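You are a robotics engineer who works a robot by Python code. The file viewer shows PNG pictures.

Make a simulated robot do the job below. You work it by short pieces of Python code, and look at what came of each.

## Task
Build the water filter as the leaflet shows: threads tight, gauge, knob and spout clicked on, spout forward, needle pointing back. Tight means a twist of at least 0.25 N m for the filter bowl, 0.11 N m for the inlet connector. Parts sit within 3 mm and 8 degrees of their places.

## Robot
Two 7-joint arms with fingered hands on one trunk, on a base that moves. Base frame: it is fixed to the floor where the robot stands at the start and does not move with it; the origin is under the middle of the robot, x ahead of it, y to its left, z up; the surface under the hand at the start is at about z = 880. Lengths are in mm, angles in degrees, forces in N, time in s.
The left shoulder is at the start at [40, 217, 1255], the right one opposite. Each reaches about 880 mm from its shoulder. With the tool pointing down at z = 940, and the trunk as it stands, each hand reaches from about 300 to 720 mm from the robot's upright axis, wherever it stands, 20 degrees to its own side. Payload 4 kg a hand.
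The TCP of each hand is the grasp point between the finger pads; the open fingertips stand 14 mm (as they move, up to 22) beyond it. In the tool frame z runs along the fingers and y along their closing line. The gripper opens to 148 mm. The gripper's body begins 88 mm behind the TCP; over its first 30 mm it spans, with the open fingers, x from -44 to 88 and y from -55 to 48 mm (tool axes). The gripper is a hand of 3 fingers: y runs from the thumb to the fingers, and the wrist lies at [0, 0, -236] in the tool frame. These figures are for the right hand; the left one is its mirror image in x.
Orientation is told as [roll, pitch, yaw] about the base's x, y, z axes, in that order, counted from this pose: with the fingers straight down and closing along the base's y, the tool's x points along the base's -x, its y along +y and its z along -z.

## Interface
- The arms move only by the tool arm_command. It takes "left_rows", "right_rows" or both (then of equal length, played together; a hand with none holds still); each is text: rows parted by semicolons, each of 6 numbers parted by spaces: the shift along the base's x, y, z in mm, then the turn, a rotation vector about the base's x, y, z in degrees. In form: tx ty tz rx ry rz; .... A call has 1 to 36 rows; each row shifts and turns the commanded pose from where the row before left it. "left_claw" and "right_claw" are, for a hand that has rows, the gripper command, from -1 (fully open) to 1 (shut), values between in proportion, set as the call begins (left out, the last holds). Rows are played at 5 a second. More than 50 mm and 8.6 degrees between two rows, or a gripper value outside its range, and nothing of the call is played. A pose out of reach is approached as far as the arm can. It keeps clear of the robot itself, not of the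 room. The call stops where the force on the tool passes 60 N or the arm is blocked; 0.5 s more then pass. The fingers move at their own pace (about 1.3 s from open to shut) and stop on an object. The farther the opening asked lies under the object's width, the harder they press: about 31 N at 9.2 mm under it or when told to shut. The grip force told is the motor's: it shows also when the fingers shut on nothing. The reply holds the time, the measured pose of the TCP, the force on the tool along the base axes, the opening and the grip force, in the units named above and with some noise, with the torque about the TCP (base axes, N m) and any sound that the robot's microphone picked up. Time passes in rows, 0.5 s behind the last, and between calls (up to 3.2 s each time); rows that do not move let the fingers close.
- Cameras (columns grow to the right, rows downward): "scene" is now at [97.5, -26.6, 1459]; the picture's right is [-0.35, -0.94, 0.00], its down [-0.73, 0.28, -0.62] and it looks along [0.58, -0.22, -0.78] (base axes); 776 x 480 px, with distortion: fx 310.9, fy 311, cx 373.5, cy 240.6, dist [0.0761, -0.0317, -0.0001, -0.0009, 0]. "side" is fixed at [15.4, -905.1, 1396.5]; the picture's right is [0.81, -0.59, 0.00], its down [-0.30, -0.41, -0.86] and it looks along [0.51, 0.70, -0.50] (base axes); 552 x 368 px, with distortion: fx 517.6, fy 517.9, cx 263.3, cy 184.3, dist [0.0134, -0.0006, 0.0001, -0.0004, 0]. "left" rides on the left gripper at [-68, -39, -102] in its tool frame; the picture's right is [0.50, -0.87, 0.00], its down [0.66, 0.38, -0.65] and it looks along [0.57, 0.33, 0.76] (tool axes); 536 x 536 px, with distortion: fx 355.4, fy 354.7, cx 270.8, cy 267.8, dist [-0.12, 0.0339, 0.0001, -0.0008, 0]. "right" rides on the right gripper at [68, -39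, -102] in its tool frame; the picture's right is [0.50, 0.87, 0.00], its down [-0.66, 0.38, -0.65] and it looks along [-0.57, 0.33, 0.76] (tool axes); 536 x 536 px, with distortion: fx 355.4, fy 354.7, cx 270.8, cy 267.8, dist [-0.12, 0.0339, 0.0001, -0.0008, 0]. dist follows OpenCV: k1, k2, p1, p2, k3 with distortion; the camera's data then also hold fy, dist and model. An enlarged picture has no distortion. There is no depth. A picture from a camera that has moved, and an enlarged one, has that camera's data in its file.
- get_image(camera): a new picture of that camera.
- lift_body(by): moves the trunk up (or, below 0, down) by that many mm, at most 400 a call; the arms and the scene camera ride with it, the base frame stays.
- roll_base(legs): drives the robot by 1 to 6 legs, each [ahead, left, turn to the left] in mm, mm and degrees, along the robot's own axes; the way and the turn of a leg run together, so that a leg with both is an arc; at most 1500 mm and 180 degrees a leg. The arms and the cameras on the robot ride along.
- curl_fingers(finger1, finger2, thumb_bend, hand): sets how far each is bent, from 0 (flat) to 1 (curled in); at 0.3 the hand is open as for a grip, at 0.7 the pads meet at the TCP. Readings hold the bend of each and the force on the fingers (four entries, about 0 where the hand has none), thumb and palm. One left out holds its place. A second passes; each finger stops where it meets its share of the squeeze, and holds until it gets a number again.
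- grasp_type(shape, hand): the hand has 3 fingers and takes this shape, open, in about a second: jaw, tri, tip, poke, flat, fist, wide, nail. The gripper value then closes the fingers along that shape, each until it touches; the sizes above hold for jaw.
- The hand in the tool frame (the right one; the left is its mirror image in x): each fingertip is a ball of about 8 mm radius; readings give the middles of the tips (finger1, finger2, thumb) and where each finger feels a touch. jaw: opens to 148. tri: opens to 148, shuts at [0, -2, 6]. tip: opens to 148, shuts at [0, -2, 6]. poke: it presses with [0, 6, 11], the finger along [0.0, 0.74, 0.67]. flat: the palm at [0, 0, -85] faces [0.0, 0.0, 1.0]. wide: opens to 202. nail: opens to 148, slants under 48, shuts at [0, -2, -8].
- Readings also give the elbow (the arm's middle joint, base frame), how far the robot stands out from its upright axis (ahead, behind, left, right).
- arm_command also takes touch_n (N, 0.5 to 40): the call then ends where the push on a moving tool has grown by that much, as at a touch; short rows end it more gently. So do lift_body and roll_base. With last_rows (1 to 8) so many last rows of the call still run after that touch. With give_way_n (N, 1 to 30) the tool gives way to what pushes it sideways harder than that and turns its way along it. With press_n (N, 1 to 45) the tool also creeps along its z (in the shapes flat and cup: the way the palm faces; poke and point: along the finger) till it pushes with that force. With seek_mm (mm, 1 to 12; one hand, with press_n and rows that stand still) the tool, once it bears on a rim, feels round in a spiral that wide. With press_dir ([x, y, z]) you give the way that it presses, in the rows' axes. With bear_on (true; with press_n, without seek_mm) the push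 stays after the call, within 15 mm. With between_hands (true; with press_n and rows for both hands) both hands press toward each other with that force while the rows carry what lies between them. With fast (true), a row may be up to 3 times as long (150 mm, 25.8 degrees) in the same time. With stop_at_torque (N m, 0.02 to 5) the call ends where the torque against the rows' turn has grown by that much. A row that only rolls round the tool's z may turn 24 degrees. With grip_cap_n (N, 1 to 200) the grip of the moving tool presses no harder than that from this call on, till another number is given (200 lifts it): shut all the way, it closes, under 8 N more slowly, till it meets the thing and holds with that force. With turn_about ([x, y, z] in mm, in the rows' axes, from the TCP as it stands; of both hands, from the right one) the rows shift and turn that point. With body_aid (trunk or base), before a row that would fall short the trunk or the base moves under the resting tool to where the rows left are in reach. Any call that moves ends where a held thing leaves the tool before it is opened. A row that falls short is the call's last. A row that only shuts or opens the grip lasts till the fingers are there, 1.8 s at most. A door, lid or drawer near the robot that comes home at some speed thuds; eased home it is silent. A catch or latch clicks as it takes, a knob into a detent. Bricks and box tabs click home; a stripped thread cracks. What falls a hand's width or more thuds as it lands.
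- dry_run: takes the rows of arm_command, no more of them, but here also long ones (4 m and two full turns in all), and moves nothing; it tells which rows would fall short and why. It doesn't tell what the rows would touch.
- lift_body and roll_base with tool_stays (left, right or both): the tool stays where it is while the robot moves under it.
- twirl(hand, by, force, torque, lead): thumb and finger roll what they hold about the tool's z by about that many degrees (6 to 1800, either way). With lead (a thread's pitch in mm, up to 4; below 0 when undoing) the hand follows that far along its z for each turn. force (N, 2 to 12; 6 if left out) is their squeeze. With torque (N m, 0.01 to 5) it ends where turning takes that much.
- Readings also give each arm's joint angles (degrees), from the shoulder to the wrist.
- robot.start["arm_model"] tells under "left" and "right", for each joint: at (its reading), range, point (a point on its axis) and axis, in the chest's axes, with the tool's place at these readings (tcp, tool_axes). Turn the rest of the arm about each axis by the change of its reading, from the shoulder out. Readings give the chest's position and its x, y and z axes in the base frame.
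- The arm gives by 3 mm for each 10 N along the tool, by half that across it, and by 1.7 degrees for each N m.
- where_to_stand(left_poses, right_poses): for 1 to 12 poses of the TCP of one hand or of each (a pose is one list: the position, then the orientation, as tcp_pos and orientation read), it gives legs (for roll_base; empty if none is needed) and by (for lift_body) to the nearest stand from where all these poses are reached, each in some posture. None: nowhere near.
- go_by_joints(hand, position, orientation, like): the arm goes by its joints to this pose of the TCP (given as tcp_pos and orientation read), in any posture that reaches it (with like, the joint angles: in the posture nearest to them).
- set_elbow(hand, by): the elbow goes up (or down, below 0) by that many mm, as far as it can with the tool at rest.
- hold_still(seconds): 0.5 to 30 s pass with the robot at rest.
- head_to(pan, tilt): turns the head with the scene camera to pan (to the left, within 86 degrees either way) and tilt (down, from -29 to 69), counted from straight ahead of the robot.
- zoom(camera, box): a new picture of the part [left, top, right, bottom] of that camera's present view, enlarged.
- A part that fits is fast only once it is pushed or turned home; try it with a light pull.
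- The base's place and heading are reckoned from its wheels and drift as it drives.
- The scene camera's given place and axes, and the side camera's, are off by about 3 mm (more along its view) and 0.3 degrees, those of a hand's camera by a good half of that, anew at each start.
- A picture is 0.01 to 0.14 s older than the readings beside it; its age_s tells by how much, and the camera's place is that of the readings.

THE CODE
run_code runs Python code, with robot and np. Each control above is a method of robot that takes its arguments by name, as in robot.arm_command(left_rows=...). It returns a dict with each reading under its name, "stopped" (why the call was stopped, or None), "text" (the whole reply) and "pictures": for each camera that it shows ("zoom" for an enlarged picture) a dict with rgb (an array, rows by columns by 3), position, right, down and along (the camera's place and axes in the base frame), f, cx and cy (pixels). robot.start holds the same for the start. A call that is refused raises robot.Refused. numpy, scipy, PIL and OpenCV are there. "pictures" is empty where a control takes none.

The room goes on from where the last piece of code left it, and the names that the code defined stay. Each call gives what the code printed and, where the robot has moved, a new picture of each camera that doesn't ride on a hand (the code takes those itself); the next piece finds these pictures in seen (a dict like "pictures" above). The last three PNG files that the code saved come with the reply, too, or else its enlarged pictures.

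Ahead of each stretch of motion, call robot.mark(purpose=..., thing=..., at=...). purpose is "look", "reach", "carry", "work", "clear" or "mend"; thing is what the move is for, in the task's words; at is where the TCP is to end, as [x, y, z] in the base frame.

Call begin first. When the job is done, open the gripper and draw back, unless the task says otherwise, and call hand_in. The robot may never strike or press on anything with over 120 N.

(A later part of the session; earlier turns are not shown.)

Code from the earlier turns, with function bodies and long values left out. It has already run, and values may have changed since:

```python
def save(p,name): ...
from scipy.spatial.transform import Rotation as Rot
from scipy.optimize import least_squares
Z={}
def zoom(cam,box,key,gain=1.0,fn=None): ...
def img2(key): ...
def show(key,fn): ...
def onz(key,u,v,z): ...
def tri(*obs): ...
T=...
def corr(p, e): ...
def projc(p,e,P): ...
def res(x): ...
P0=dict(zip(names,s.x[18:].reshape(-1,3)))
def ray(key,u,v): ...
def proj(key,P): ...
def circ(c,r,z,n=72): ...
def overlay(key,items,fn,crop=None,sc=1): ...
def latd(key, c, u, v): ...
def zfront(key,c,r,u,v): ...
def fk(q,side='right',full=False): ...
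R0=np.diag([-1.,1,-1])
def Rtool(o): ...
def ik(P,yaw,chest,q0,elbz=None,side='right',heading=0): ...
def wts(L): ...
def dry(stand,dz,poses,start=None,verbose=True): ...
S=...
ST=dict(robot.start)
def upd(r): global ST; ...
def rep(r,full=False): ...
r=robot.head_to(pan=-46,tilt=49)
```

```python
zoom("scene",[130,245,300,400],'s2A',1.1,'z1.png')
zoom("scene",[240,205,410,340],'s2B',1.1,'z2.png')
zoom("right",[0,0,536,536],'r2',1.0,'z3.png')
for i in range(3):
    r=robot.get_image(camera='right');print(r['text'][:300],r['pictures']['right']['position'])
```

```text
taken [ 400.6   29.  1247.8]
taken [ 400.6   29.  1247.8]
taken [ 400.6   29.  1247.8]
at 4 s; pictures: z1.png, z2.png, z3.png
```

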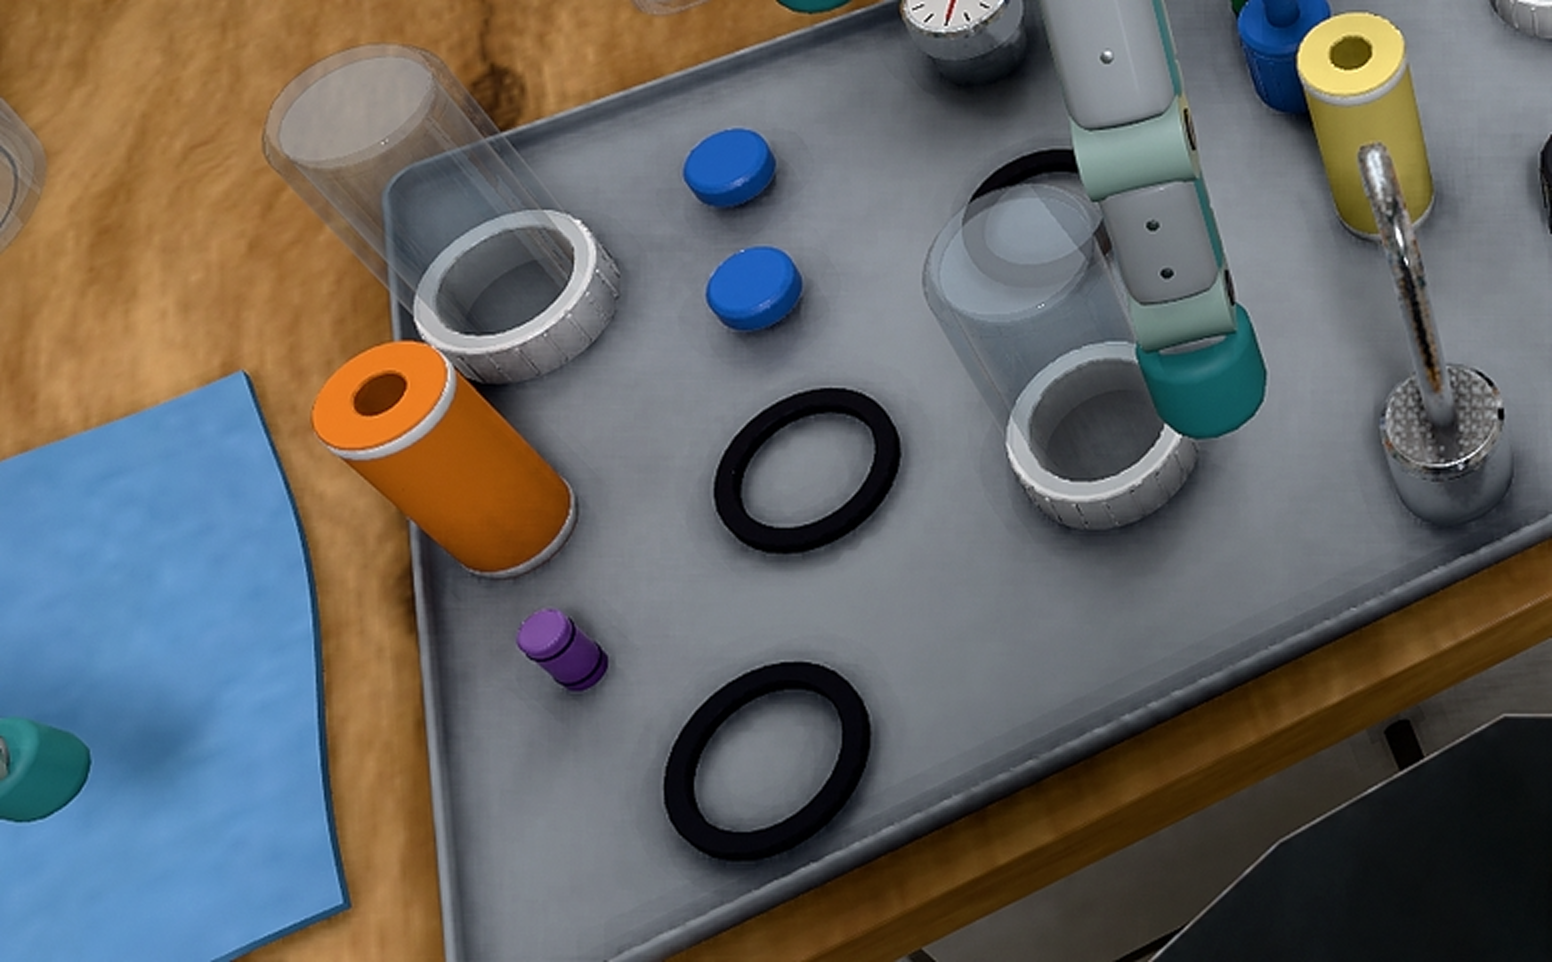

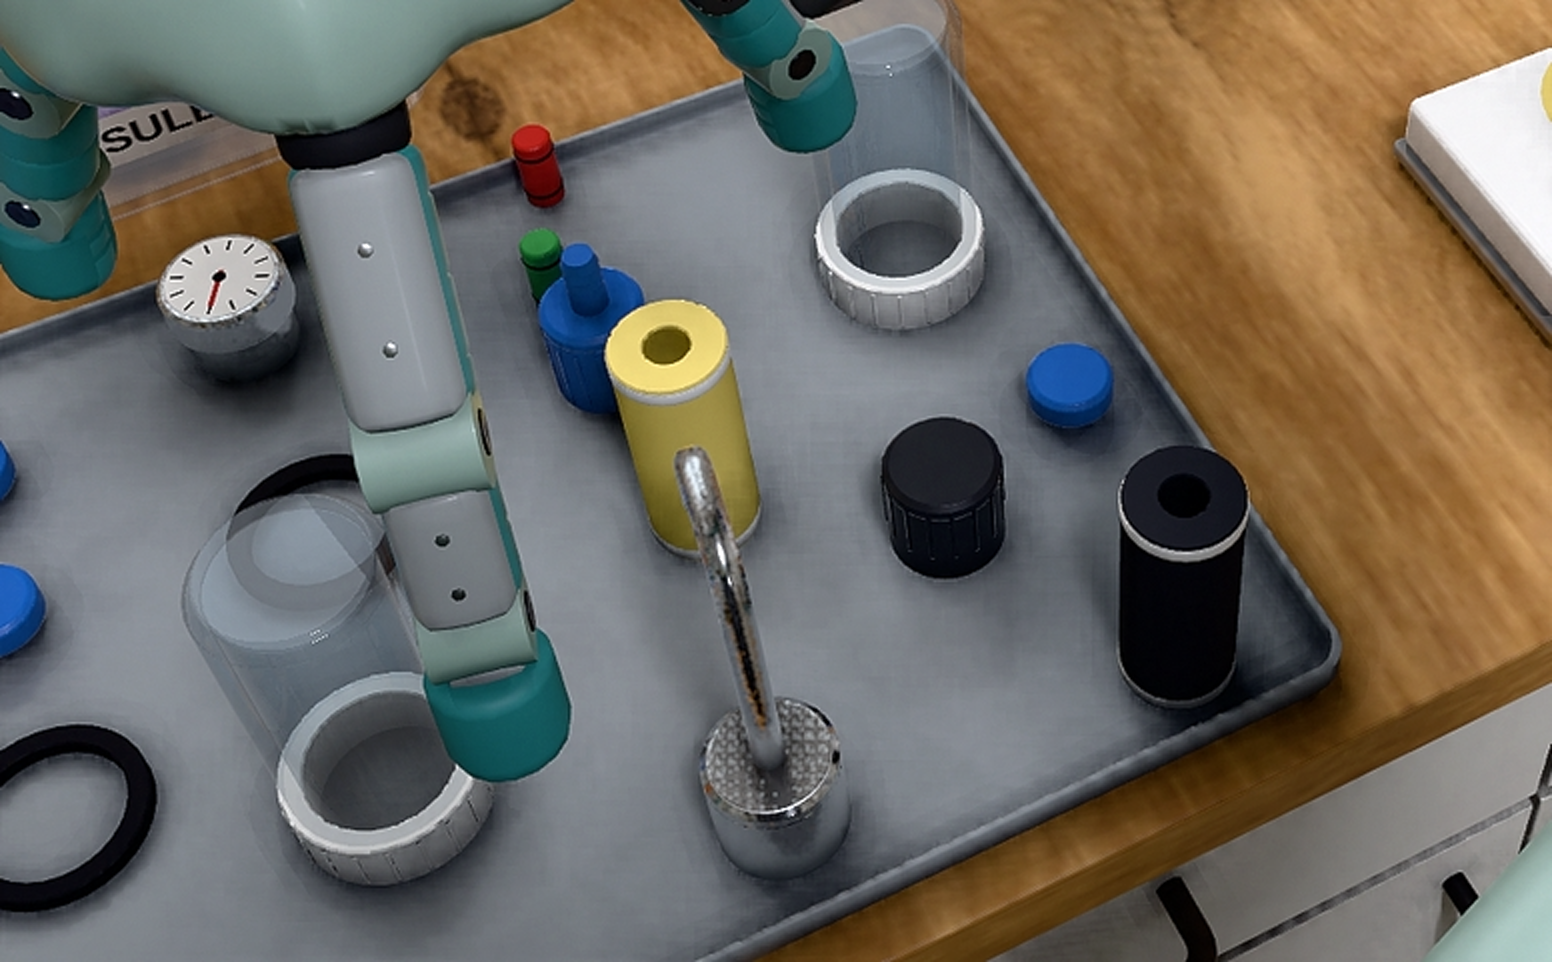

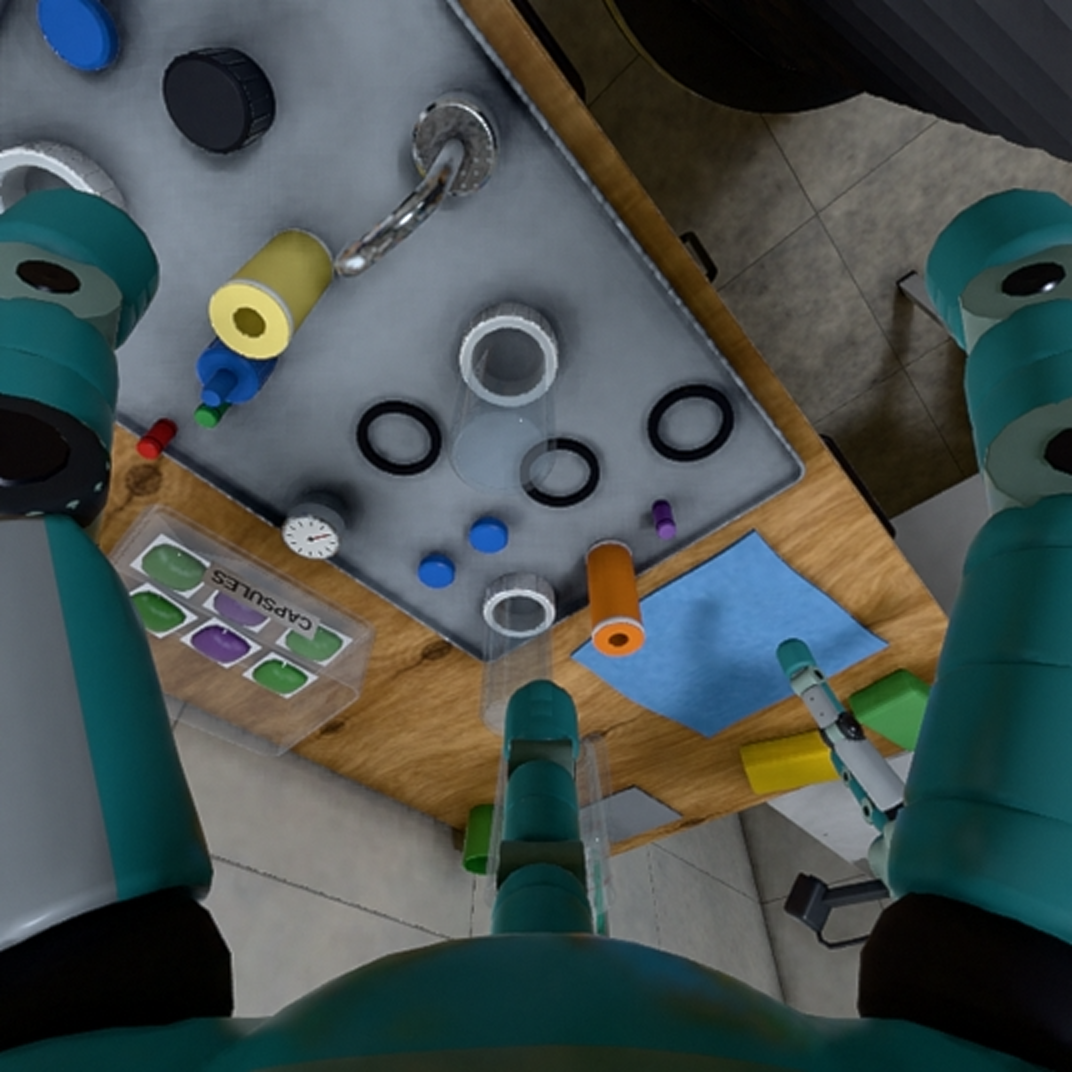

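```python
zoom("right",[165,145,385,345],'r2A',1.0,'z1.png')
zoom("right",[10,0,270,290],'r2B',1.0,'z2.png')
zoom("side",[150,55,270,145],'d2A',1.8,'z3.png')
```

```text
at 4 s; pictures: z1.png, z2.png, z3.png
```

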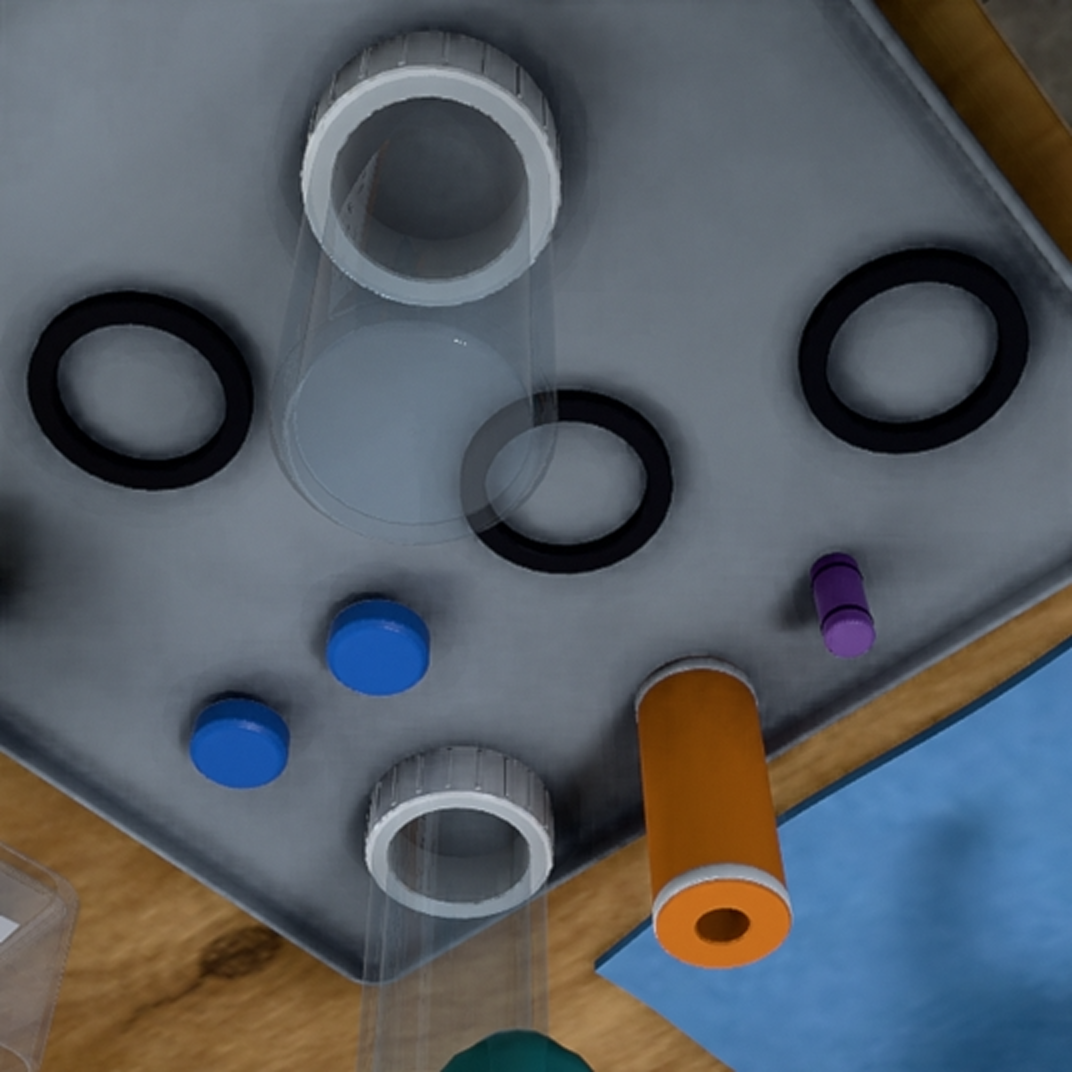

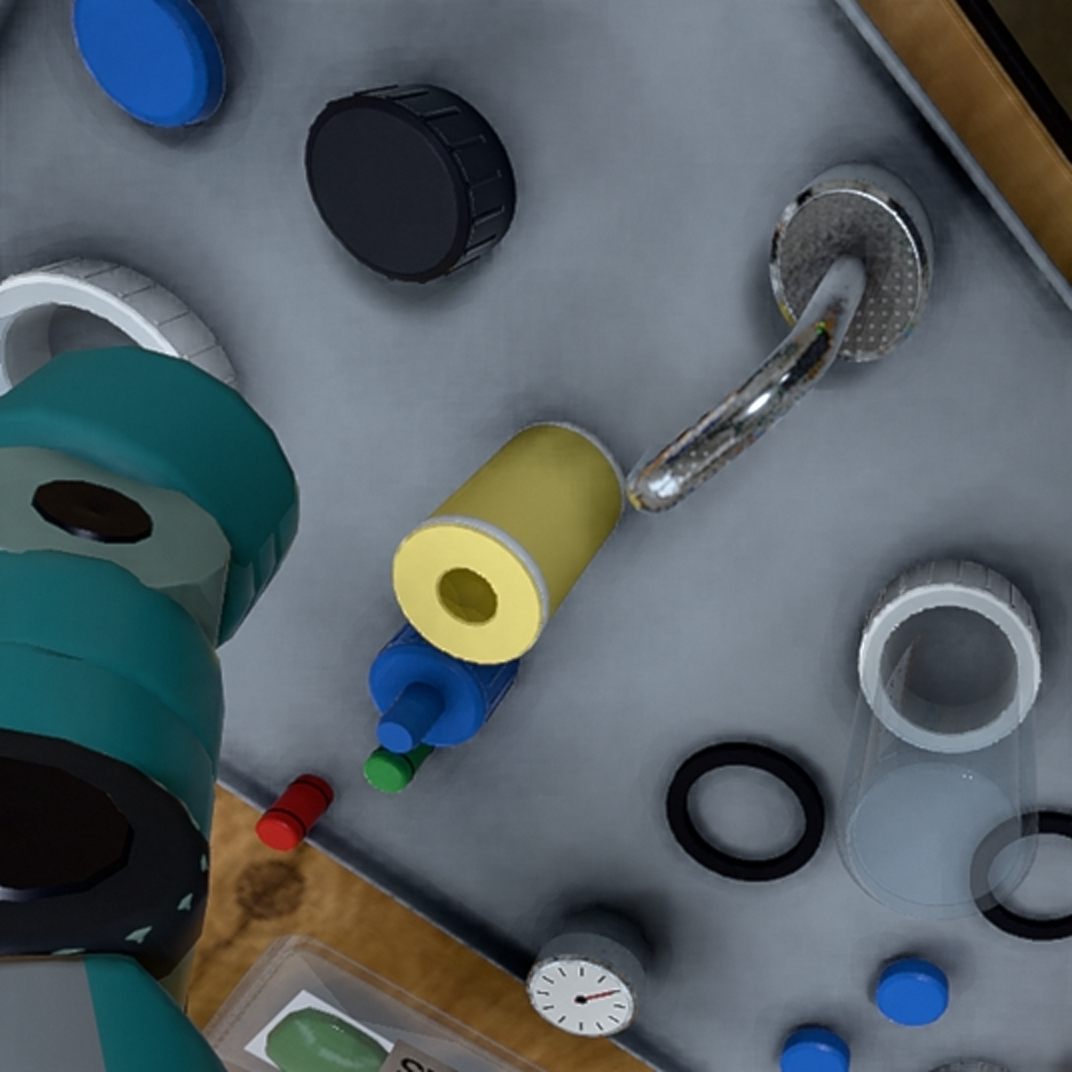

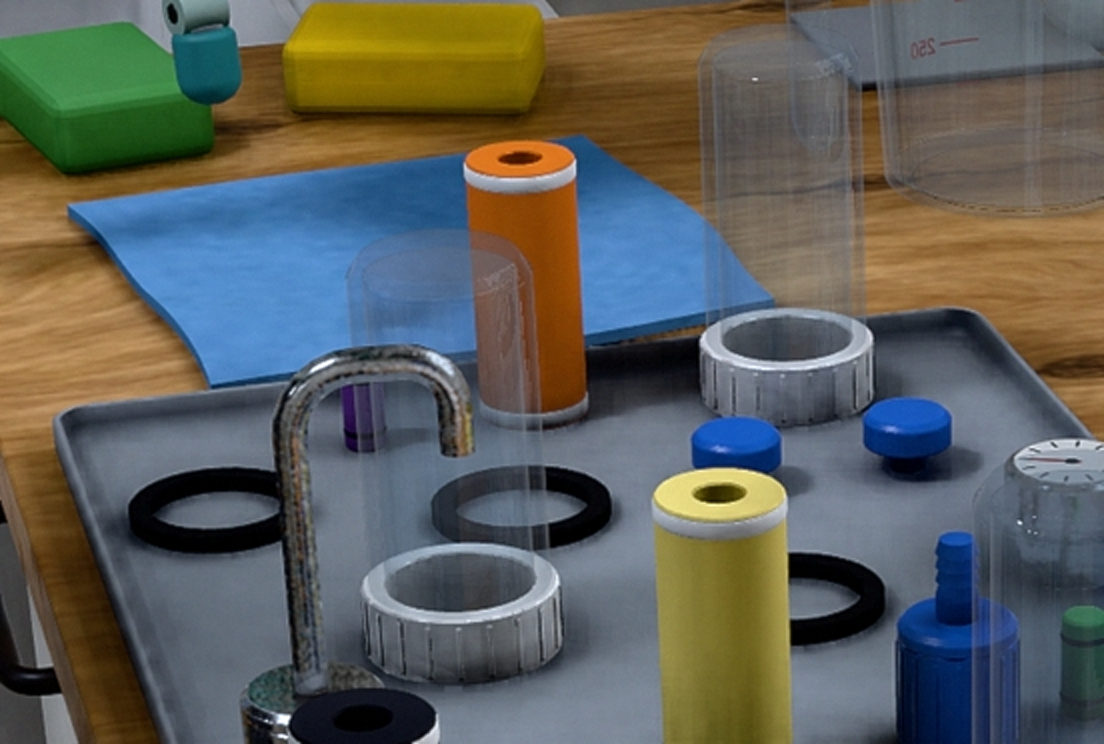

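```python
for k in ['sA','sB','sM','rA','rB','rM','sAll','lAll']: Z[k]['shot']=Z[k]['cam']+'0'; Z[k]['old']=True
for k in ['s2A','s2B','r2','r2A','r2B']: Z[k]['shot']=Z[k]['cam']+'1'
SHOT=[1]
def zoom(cam,box,key,gain=1.0,fn=None):
    r=robot.zoom(camera=cam,box=[int(round(b)) for b in box])
    p=dict(r['pictures']['zoom']); p['cam']=cam; p['gain']=gain; p['shot']=cam+'_%.1f'%ST['clock']
    p['tcp']=np.array(ST['right_tcp_pos']);p['ori']=np.array(ST['right_orientation'])
    Z[key]=p
    if fn: show(key,fn)
    return p
def add(name,*obs): T.setdefault(name,[]).extend(obs)
add('cO',('s2A',380,393),('r2A',722,924)); add('cY',('s2B',667,345),('r2B',467,595)); add('cK',('s2B',1184,495))
add('gauge',('s2B',219,276),('r2B',581,999)); add('red',('s2B',532,136),('r2B',277,832)); add('green',('s2B',540,241),('r2B',385,772))
add('conn',('s2B',579,256),('r2B',395,737)); add('knob',('s2B',942,461),('r2B',382,190)); add('cap1',('s2B',1070,374))
add('cap2',('s2A',727,159),('r2A',239,752)); add('cap3',('s2A',752,280),('r2A',378,656)); add('purple',('s2A',540,631),('r2A',849,640))
add('bowl1',('s2B',900,228)); add('bowl3',('s2A',505,280),('r2A',459,855))
add('bowl2',('sB',355,602),('dA',461,580),('r2A',430,186))
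add('ring1',('sA',689,778),('s2A',768,760),('r2A',913,350),('lAll',365,181))
add('ring2',('dA',521,506),('s2A',807,470),('r2A',567,481))
add('ring3',('sB',430,411),('r2A',141,390),('r2B',745,811))
add('spoutB',('sB',602,716),('s2B',770,757),('r2B',848,270),('rA',903,494))
CAL={'E':{c:np.zeros(6) for c in ['scene','side','right','left']},'D':np.zeros(3),'S':{}}
def campose(p,cal=None):
    cal=cal or CAL
    o,R=corr(p,cal['E'][p['cam']])
    s=cal['S'].get(p.get('shot'))
    if s is not None and p['cam']!='side':
        o=o+s[:3];R=Rot.from_rotvec(np.radians(s[3:])).as_matrix()@R
    if p.get('old') or p['cam']=='side':
        D=cal['D'];Rd=Rot.from_euler('z',D[2],degrees=True).as_matrix();c=np.array([120,230,0.])
        o=Rd@(o-c)+c+[D[0],D[1],0];R=Rd@R
    return o,R
def pj(p,oR,P):
    o,R=oR;q=(np.atleast_2d(P)-o)@R
    return np.stack([(q[:,0]/q[:,2]*p['f']+p['cx']+0.5)*2-0.5,(q[:,1]/q[:,2]*p['f']+p['cy']+0.5)*2-0.5],-1)
def proj(key,P): return pj(Z[key],campose(Z[key]),P)
def ray(key,u,v):
    p=Z[key]; o,R=campose(p); u=(u+0.5)/2-0.5; v=(v+0.5)/2-0.5
    d=R@np.array([(u-p['cx'])/p['f'],(v-p['cy'])/p['f'],1]); return o,d/np.linalg.norm(d)
LEVEL=[['pinY','pinK','pinO'],['inlet','gaugeP','tap','spoutP'],['ringY','ringK','ringO'],['cY','cK','cO'],['cap1','cap2','cap3'],['red','green','purple'],['bowl1','bowl2','bowl3'],['ring1','ring2','ring3']]
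VERT=[('pinY','ringY'),('pinK','ringK'),('pinO','ringO')]
ZPRI={}
def BA(sp=0.4,sr=0.06,verbose=True):
    global P0
    names=[k for k in T if len(T[k])>=2];cams=list(CAL['E'])
    keys=sorted({o[0] for k in names for o in T[k]})
    shots=sorted({Z[k]['shot'] for k in keys if Z[k]['cam']!='side'})
    X0=np.array([P0[k] if k in P0 else tri(*T[k])[0] for k in names])
    n1=6*len(cams)+3;n2=n1+6*len(shots)
    def unpack(x):
        return {'E':dict(zip(cams,x[:n1-3].reshape(-1,6))),'D':x[n1-3:n1],'S':dict(zip(shots,x[n1:n2].reshape(-1,6)))},dict(zip(names,x[n2:].reshape(-1,3)))
    def res(x,det=False):
        cal,X=unpack(x);cp={k:campose(Z[k],cal) for k in keys};r=[];D=[]
        for k in names:
            for key,u,v in T[k]:
                e=pj(Z[key],cp[key],X[k])[0]-[u,v]
                mm=np.linalg.norm(X[k]-cp[key][0])/Z[key]['f']/2
                sig=np.hypot(1.0,0.12/mm)
                r+=list(e/sig);D.append((k,key,e))
        if det: return D
        for c in cams: r+=list(cal['E'][c]/((0.6 if c in('left','right') else 1)*np.array([2,2,3,.2,.2,.2])))
        r+=list(cal['D']/[6,6,.6])
        for s in shots: r+=list(cal['S'][s]/[sp,sp,sp,sr,sr,sr])
        for g in LEVEL:
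            g=[k for k in g if k in X];m=np.mean([X[k][2] for k in g]) if g else 0
            r+=[(X[k][2]-m)/0.2 for k in g]
        for a,b in VERT:
            if a in X and b in X: r+=list((X[a]-X[b])[:2]/0.2)
        for k,(z,s) in ZPRI.items(): r.append((X[k][2]-z)/s)
        return np.array(r)
    x0=np.r_[np.concatenate([CAL['E'][c] for c in cams]),CAL['D'],np.concatenate([CAL['S'].get(s,np.zeros(6)) for s in shots]),X0.ravel()]
    s=least_squares(res,x0,loss='soft_l1',f_scale=2,x_scale='jac',max_nfev=25)
    cal,X=unpack(s.x);CAL.update(cal);P0.update(X)
    C=np.linalg.inv(s.jac.T@s.jac);sd=np.sqrt(np.diag(C))
    if verbose:
        print('cost',round(s.cost,1),'n',len(s.fun)-len(s.x));[print(c,cal['E'][c],sd[6*i:6*i+6]) for i,c in enumerate(cams)];print('D',cal['D'])
        for k in shots: print(k,cal['S'][k])
        for i,k in enumerate(names): print(k,X[k],sd[n2+3*i:n2+3*i+3])
        print([(a,b,np.round(e,1).tolist()) for a,b,e in res(s.x,True) if np.abs(e).max()>3])
BA()
```

```text
cost 59.0 n 148
scene [ 2.7  -1.32  2.09  0.1   0.03  0.11] [1.3  1.26 1.66 0.09 0.09 0.08]
side [-1.34  0.04 -1.1  -0.04  0.03  0.06] [1.55 1.45 2.46 0.05 0.08 0.09]
right [-0.32  0.66  6.01 -0.08 -0.05  0.03] [0.87 0.94 1.66 0.08 0.08 0.08]
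left [-0.75  1.35  1.07 -0.05 -0.02 -0.02] [1.13 1.22 1.77 0.12 0.12 0.12]
D [0.68 1.61 0.17]
left0 [-0.08  0.14  0.05  0.01  0.01  0.  ]
right0 [ 0.35 -0.12 -0.02 -0.01 -0.02  0.  ]
right1 [-0.18  0.17 -0.05  0.01  0.   -0.02]
scene0 [-0.2  -0.03  0.21  0.05 -0.02 -0.02]
scene1 [ 0.17 -0.17 -0.2  -0.04  0.03  0.01]
pinY [ 453.99 -350.91  946.18] [1.42 1.5  1.74]
pinK [ 424.53 -440.82  946.22] [1.51 1.66 1.74]
pinO [ 394.77 -530.8   946.13] [1.61 1.83 1.74]
inlet [ 399.34 -287.52  928.16] [1.36 1.42 1.74]
gaugeP [ 371.08 -373.23  928.05] [1.44 1.56 1.74]
tap [ 341.43 -463.03  928.11] [1.53 1.72 1.75]
spoutP [ 312.97 -548.77  928.06] [1.64 1.89 1.75]
ringY [ 453.89 -351.07  910.43] [1.42 1.5  1.8 ]
ringK [ 424.49 -440.96  910.54] [1.51 1.66 1.8 ]
ringO [ 394.75 -531.    910.46] [1.61 1.83 1.8 ]
cY [566.17 -23.93 966.96] [1.26 1.11 1.72]
cK [426.36 -88.96 967.03] [1.2  1.14 1.71]
gauge [727.74  39.02 916.75] [1.53 1.2  1.88]
red [711.65 -69.87 911.87] [1.49 1.24 1.84]
green [670.32 -43.32 911.89] [1.41 1.19 1.84]
conn [631.93 -36.59 941.96] [1.36 1.16 1.79]
knob [508.08 -72.98 918.81] [1.23 1.14 1.78]
cap1 [ 514.44 -132.37  900.21] [1.28 1.21 1.84]
cap2 [732.57 131.21 900.12] [1.53 1.23 1.86]
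cap3 [680.77 149.03 900.12] [1.44 1.21 1.85]
bowl1 [ 597.7  -135.14  902.21] [1.37 1.24 1.85]
bowl3 [736.81 205.54 902.26] [1.57 1.3  1.86]
purple [604.78 247.94 911.74] [1.35 1.26 1.84]
cO [663.01 241.93 967.1 ] [1.42 1.25 1.74]
bowl2 [553.44  96.99 902.25] [1.26 1.12 1.85]
ring1 [539.85 222.77 885.28] [1.26 1.18 1.88]
ring2 [615.15 169.81 885.25] [1.36 1.19 1.88]
ring3 [644.16  64.01 885.3 ] [1.41 1.15 1.89]
spoutB [469.55  25.7  917.26] [1.21 1.06 1.82]
[]
at 4 s; pictures: none, as the robot has not moved
```

```python
uu=(P0['pinY']-P0['pinO'])[:2];vv=uu/np.linalg.norm(uu);uu=np.array([vv[1],-vv[0]]);print(uu,vv,np.degrees(np.arctan2(uu[1],uu[0])))
def UV(P): return np.array([P[:2]@uu,P[:2]@vv,P[2]])
print('front rim',[UV(onz('s2A',u,v,892)) for u,v in [(640,950),(1540,522)]],UV(onz('s2B',1300,682,892)))
print('left rim',[UV(onz('s2A',u,v,892)) for u,v in [(448,940),(390,220)]])
print('back rim',[UV(onz('s2A',u,v,892)) for u,v in [(440,162),(880,10)]],UV(onz('s2B',730,80,892)))
print('right rim',[UV(onz('s2B',u,v,892)) for u,v in [(1320,610),(980,105)]])
print('corner',UV(tri(('r2',802,470),('d2A',60,415))[0]))
for k in P0: print(k,UV(P0[k]))
print('bowltop',tri(('s2A',352,105),('d2A',778,52)),tri(('r2A',412,424),('d2A',440,262)))
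print('spout top',tri(('d2A',385,357),('rA',905,782),('s2B',708,520)),'spout end',tri(('d2A',457,452),('rA',800,727)))
zoom("scene",[190,100,380,330],'h1',1.1,'z1.png')
zoom("side",[100,0,210,75],'h2',1.8,'z2.png')
```

```text
[ 0.95 -0.31] [0.31 0.95] -18.22053989376962
front rim [array([403.61, 417.48, 892.  ]), array([405.1 , 155.52, 892.  ])] [404.38  23.65 892.  ]
left rim [array([429.87, 462.7 , 892.  ]), array([688.79, 462.42, 892.  ])]
back rim [array([707.4 , 445.34, 892.  ]), array([707.49, 293.65, 892.  ])] [712.71  81.11 892.  ]
right rim [array([422.58,   6.03, 892.  ]), array([659.69,   6.09, 892.  ])]
corner [405.54 456.67 891.39]
pinY [ 540.94 -191.36  946.18]
pinK [ 541.07 -285.98  946.22]
pinO [ 540.94 -380.75  946.13]
inlet [ 469.22 -148.24  928.16]
gaugeP [ 469.17 -238.49  928.05]
tap [ 469.09 -333.06  928.11]
spoutP [ 468.87 -423.39  928.06]
ringY [ 540.9  -191.55  910.43]
ringK [ 541.08 -286.12  910.54]
ringO [ 540.99 -380.95  910.46]
cY [545.27 154.3  966.96]
cK [432.8   48.81 967.03]
gauge [679.05 264.61 916.75]
red [697.82 156.15 911.87]
green [650.25 168.44 911.89]
conn [611.69 162.84 941.96]
knob [505.43  89.54 918.81]
cap1 [530.04  35.12 900.21]
cap2 [654.81 353.69 900.12]
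cap3 [600.04 354.42 900.12]
bowl1 [609.98  58.52 902.21]
bowl3 [635.6  425.62 902.26]
purple [496.93 424.61 911.74]
cO [554.12 437.1  967.1 ]
bowl2 [495.37 265.17 902.25]
ring1 [443.13 380.4  885.28]
ring2 [531.21 353.63 885.25]
ring3 [591.85 262.21 885.3 ]
spoutB [437.97 171.23 917.26]
bowltop (array([736.99, 205.74, 996.58]), [0.7, 0.7]) (array([553.34,  96.83, 996.75]), [0.74, 0.74])
spout top (array([ 489.59,   18.57, 1006.76]), [4.6, 2.69, 3.09]) spout end (array([507.2 ,   7.96, 981.47]), [0.43, 0.43])
at 4 s; pictures: z1.png, z2.png
```

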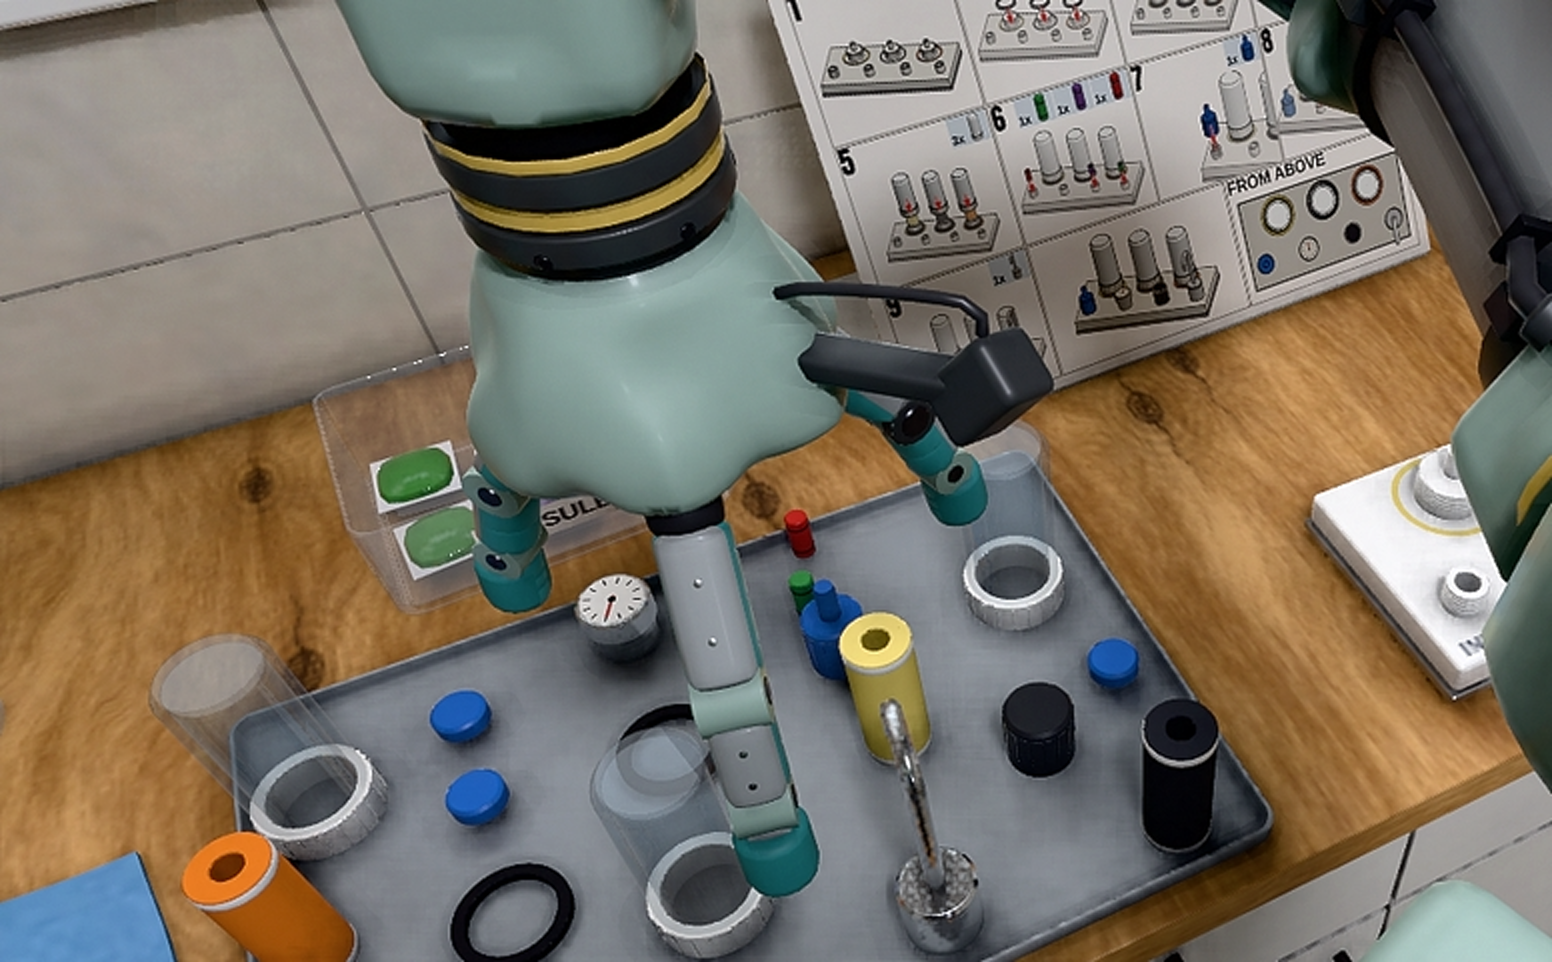

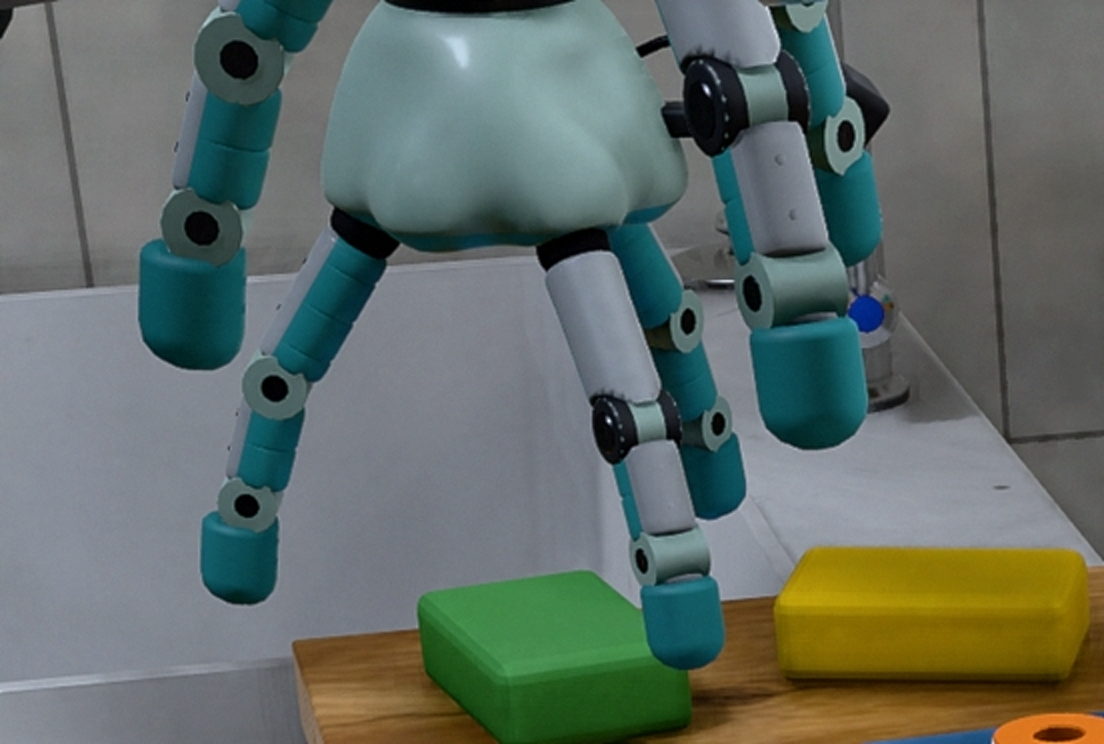

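```python
ZT=882.3
def XY(u,v): return u*uu+v*vv
def hand_spheres(w):
    rt=w/2+8; S=[]
    base=np.array([40,-88.]);dj=np.array([rt,-12.]);L1,L2=51,33
    d=np.linalg.norm(dj-base);d=min(d,L1+L2-0.01);a=(L1*L1-L2*L2+d*d)/(2*d);h=np.sqrt(max(L1*L1-a*a,0));e=(dj-base)/np.linalg.norm(dj-base)
    kn=base+a*e+h*np.array([e[1],-e[0]])
    seg=[(np.array([rt,4.]),dj,10.),(dj,kn,10.5),(kn,base,11.5)]
    for ang in [30,150,270]:
        c,s=np.cos(np.radians(ang)),np.sin(np.radians(ang))
        for A,B,r in seg:
            for t in np.linspace(0,1,6):
                p=A+(B-A)*t;S.append([p[0]*c,p[0]*s,p[1],r])
        S.append([38*c,38*s,-100,15])
    for ang in range(0,360,30):
        c,s=np.cos(np.radians(ang)),np.sin(np.radians(ang));S.append([30*c,30*s,-99,14]);S.append([25*c,25*s,-125,18])
    S.append([0,0,-99,14])
    S+= [[73,-42,-109,19],[58,-33.5,-109,9],[47,-27,-109,9]]
    return np.array(S)
def obst():
    O={}
    def cyl(n,c,r,z1): O.setdefault(n,[]).append((np.array(c[:2]),r,z1))
    for n in ['cY','cK','cO']: cyl(n,P0[n],17.6,967)
    for n in ['bowl1','bowl2','bowl3']: cyl(n,P0[n],25.4,997);cyl(n,P0[n],28.5,902.3)
    for n in ['cap1','cap2','cap3']: cyl(n,P0[n],14,900.2)
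    for n in ['red','green','purple']: cyl(n,P0[n],6.7,912)
    for n in ['ring1','ring2','ring3']: cyl(n,P0[n],28,888.5)
    cyl('gauge',P0['gauge'],20,917);cyl('knob',P0['knob'],18.7,919);cyl('conn',P0['conn'],17,918);cyl('conn',P0['conn'],5.5,942)
    cyl('spoutB',P0['spoutB'],19,918)
    for t in np.linspace(0,1,6): cyl('spoutB',P0['spoutB']+(np.array([507.2,8,0])-P0['spoutB'])*t,5,1012)
    for u in np.arange(404,712,6.):
        for v in (6,462.5): cyl('rim',XY(u,v),2.5,893)
    for v in np.arange(6,463,6.):
        for u in (404.3,709): cyl('rim',XY(u,v),2.5,893)
    for n in ['pinY','pinK','pinO']: cyl(n,P0[n],20.4,930);cyl(n,P0[n],6,946)
    for n in ['inlet','gaugeP','tap','spoutP']: cyl(n,P0[n],12,928)
    for u in np.arange(770,900,20.):
        for v in np.arange(170,350,15.): cyl('capsules',XY(u,v),14,950)
    for n,L in EXTRA.items():
        for c,r,z in L: cyl(n,c,r,z)
    return {k:v for k,v in O.items() if k not in GONE}
GONE=set();EXTRA={}
def clear(P,yaw,w,skip=(),O=None):
    O=O or obst();S=hand_spheres(w);C=S[:,:3]@Rtool([0,0,yaw]).T+P;best=(1e9,None)
    for n,L in O.items():
        if n in skip: continue
        c=np.array([l[0] for l in L]);r=np.array([l[1] for l in L]);z=np.array([l[2] for l in L])
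        dh=np.linalg.norm(C[:,None,:2]-c[None],axis=2)-r;dz=C[:,2:3]-z
        d=np.where((dh>0)&(dz>0),np.hypot(dh,dz),np.maximum(dh,dz))-S[:,3:4]
        if d.min()<best[0]: best=(round(float(d.min()),1),n)
    return best
def scan(n,z,w,rng=range(-60,241,10),P=None,skip=None):
    O=obst();P=np.array([*(P0[n] if P is None else P)[:2],z])
    print(n,' '.join('%d:%.0f%s'%(y,c[0],c[1][:2]+c[1][-1]) for y in rng for c in [clear(P,y,w,skip or (n,),O)]))
for n in ['ring1','ring2','ring3']: scan(n,896.5,68)
```

```text
ring1 -60:-2rim -50:4rim -40:0rim -30:-5rim -20:-9rim -10:-10rim 0:-10rim 10:-9rim 20:-9rim 30:-10rim 40:-10rim 50:-7rim 60:-2rim 70:0bo2 80:0rim 90:-5rim 100:-9rim 110:-10rim 120:-10rim 130:-9rim 140:-9rim 150:-10rim 160:-10rim 170:-7rim 180:-2rim 190:4rim 200:0rim 210:-5rim 220:-9rim 230:-10rim 240:-10rim
ring2 -60:5ca3 -50:2bo2 -40:-0bo2 -30:2bo2 -20:8bo2 -10:5bo2 0:-8bo2 10:-10bo2 20:-10bo2 30:-10bo2 40:-7bo2 50:5bo2 60:5ca3 70:2bo2 80:-0bo2 90:2bo2 100:8bo2 110:13ri1 120:13ri1 130:6cOO 140:-0cOO 150:-1cOO 160:2bo3 170:1bo3 180:5ca3 190:2bo2 200:-0bo2 210:2bo2 220:8bo2 230:13ri1 240:13ri1
ring3 -60:-10bo2 -50:-10bo2 -40:-10bo2 -30:-7bo2 -20:5bo2 -10:9bo2 0:3bo2 10:1bo2 20:3bo2 30:9bo2 40:17bo2 50:16gae 60:10gae 70:7gae 80:8gae 90:12gae 100:18bo2 110:9bo2 120:3bo2 130:1bo2 140:3bo2 150:9bo2 160:17bo2 170:16gae 180:10gae 190:7gae 200:8gae 210:12gae 220:18bo2 230:9bo2 240:3bo2
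at 4 s; pictures: none, as the robot has not moved
```

```python
def camR(p):
    R=np.stack([p['right'],p['down'],p['along']],1);U,_,Vt=np.linalg.svd(R);return U@Vt
MR=R0.T@camR(Z['rA']); MP=np.array([67.6,-39.,-102.])
def toolpose(p=None):
    if p is None: p=robot.get_image(camera='right')['pictures']['right']
    Rt=camR(p)@MR.T; return np.array(p['position'])-Rt@MP, Rt
def eul(Rt): return Rot.from_matrix(Rt@R0.T).as_euler('xyz',degrees=True)
CMD={}
def sync():
    P,Rt=toolpose();e=eul(Rt);y=e[2]
    if 'yaw' in CMD: y+=360*round((CMD['yaw']-y)/360)
    CMD.update(p=P,yaw=y);return P,e
LOG=[]
def where():
    P,Rt=toolpose();LOG.append((ST['clock'],P,eul(Rt),np.array(ST['right_tcp_pos']),np.array(ST['right_orientation']),CMD['p'].copy(),CMD['yaw']))
    print('   cam-tcp',P,eul(Rt),'cmd',CMD['p'],round(CMD['yaw'],2));return P,Rt
def plan(way,v=42,acc=14,blend=45,vend=0,v0=0):
    K=5.6 # mm per degree
    W=[np.r_[CMD['p'],CMD['yaw']]]
    for w in way:
        w=list(w);W.append(np.array(w[:3]+[w[3] if len(w)>3 else np.nan],float))
    W=np.array(W)
    if np.isnan(W[-1,3]): W[-1,3]=[y for y in W[:,3] if not np.isnan(y)][-1]
    L=np.r_[0,np.cumsum(np.linalg.norm(np.diff(W[:,:3],axis=0),axis=1)+1e-6)];ok=~np.isnan(W[:,3]);W[:,3]=np.interp(L,L[ok],W[ok,3])
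    D=[W[0]]
    for i in range(1,len(W)-1):
        a,b,c=W[i-1:i+2];la=np.linalg.norm((b-a)[:3])+1e-6;lc=np.linalg.norm((c-b)[:3])+1e-6
        bl=blend[i-1] if hasattr(blend,'__len__') else blend
        A=b+(a-b)*min(bl/la,.5 if i>1 else .95);C=b+(c-b)*min(bl/lc,.5 if i<len(W)-2 else .95)
        D+=[(1-t)**2*A+2*t*(1-t)*b+t*t*C for t in np.linspace(0,1,12)]
    D.append(W[-1]);D=np.array(D);dd=np.diff(D,axis=0)
    s=np.r_[0,np.cumsum(np.maximum(np.linalg.norm(dd[:,:3],axis=1),K*np.abs(dd[:,3]))+1e-9)]
    n=1
    while True:
        st=np.minimum(np.minimum(v0+acc*(np.arange(n)+.7),vend+acc*0.7*(np.arange(n)[::-1]+.6)),v)
        if st.sum()>=s[-1]: break
        n+=1
    ss=np.r_[0,np.cumsum(st*s[-1]/st.sum())]
    return np.stack([np.interp(ss,s,D[:,j]) for j in range(4)],1)
def rows(Q):
    d=np.diff(np.round(Q,2),axis=0);return ';'.join('%.2f %.2f %.2f 0 0 %.2f'%tuple(r) for r in d)
HELD=[None]  # (radius, depth of its lower end below the TCP)
def check(Q,w,skip=()):
    O=obst();best=(1e9,None,None)
    for a,b in zip(Q[:-1],Q[1:]):
        for t in (.33,.66,1):
            q=a+(b-a)*t;c=clear(q[:3],q[3],w,skip,O)
            if c[0]<best[0]: best=(c[0],c[1],np.round(q))
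            if HELD[0]:
                r,dep=HELD[0]
                for n,L in O.items():
                    if n in skip: continue
                    for cc,rr,zz in L:
                        dh=np.linalg.norm(q[:2]-cc)-rr-r;dz=q[2]-dep-zz;d=np.hypot(dh,dz) if dh>0 and dz>0 else max(dh,dz)
                        if d<best[0]: best=(round(float(d),1),'held-'+n,np.round(q))
    return best
def claw(w): return float(np.clip(1-w/74.,-1,1))
def go(way,w=None,skip=(),minc=3,test=False,wchk=None,v=42,acc=14,blend=45,vend=0,still=0,**kw):
    Q=plan(way,v,acc,blend,vend)
    if still: Q=np.vstack([Q]+[Q[-1:]]*still)
    wc=wchk if wchk is not None else (w if w is not None else ST['right_gripper_width'])
    c=check(Q,wc,skip);dr=robot.dry_run(right_rows=rows(Q))['text'].split('\n')[0] if len(Q)<=37 else 'too long'
    print('rows',len(Q)-1,'clear',c,dr)
    if test: return Q
    assert c[0]>=minc and 'every row is in reach' in dr
    if w is not None: kw['right_claw']=claw(w)
    r=robot.arm_command(right_rows=rows(Q),**kw);rep(r)
    if r['stopped'] or 'press_n' in kw: sync()
    else: CMD.update(p=Q[-1,:3].copy(),yaw=Q[-1,3])
    where();return r
print(sync())
c=P0['ring3']
way=[[c[0]-25,c[1],1075,42],[c[0],c[1],1040,42],[c[0],c[1],985,42]]
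Q=go(way,w=68,test=True)
print(check(Q[:6],148))
n=len(Q)-1;t=(1-np.cos(np.linspace(0,np.pi,n+1)))/2
LQ=np.stack([-130*t,150*t,80*t,0*t],1)
print(robot.dry_run(left_rows=rows(LQ),right_rows=rows(Q))['text'])
robot.mark(purpose="reach",thing="sealing ring",at=[c[0],c[1],985])
r=go(way,w=68,left_rows=rows(LQ))
print(r['right_fingertips'],r['right_bend'],r['right_elbow'],r['chest position'])
zoom("right",[0,0,536,536],'r3',1.0,'z1.png')
zoom("side",[160,0,330,150],'d3',1.8,'z2.png')
```

```text
(array([ 467.82,   68.34, 1145.68]), array([-0.04,  0.08,  0.35]))
rows 11 clear (26.9, 'bowl2', array([644.,  64., 985.,  42.])) every row is in reach
(82.5, 'spoutB', array([ 568.,   65., 1099.,   28.]))
every row is in reach
left fingertips at the last pose, as now bent (base frame): [[543.0, 615.0, 1062.0], [401.0, 614.0, 1062.0], [473.0, 492.0, 1062.0]]
right fingertips at the last pose, as now bent (base frame): [[562.0, 49.0, 980.0], [668.0, 144.0, 980.0], [697.0, 5.0, 980.0]]
rows 11 clear (26.9, 'bowl2', array([644.,  64., 985.,  42.])) every row is in reach
stop: None | clock=7.3 tcp_pos=[643.4, 65.8, 987.5] orientation=[-0.1, 0.3, 41.8] force=[0.3, -0.1, 0.0] torque=[0.0, 0.01, 0.02] gripper_width=67.5 grip_force=0.1 joint angles=[87.1, 33.9, -91.0, 95.2, -126.5, 106.3, 76.1]
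   extra: {"left joints allow a turn about the tool's z of": [100.0, -270.0], "right joints allow a turn about the tool's z of": [120.0, -250.0]}
   cam-tcp [643.49  65.89 986.98] [-0.16  0.18 42.  ] cmd [644.16  64.01 985.  ] 42.0
[[36.3, 21.2, 5.7], [-35.9, 21.2, 5.6], [0.1, -42.1, 6.4]] [0.52, 0.52, 0.52] [480.6, -162.2, 1238.7] [125.1, 230.5, 1254.2]
at 7 s; pictures: scene, side, z1.png, z2.png
```

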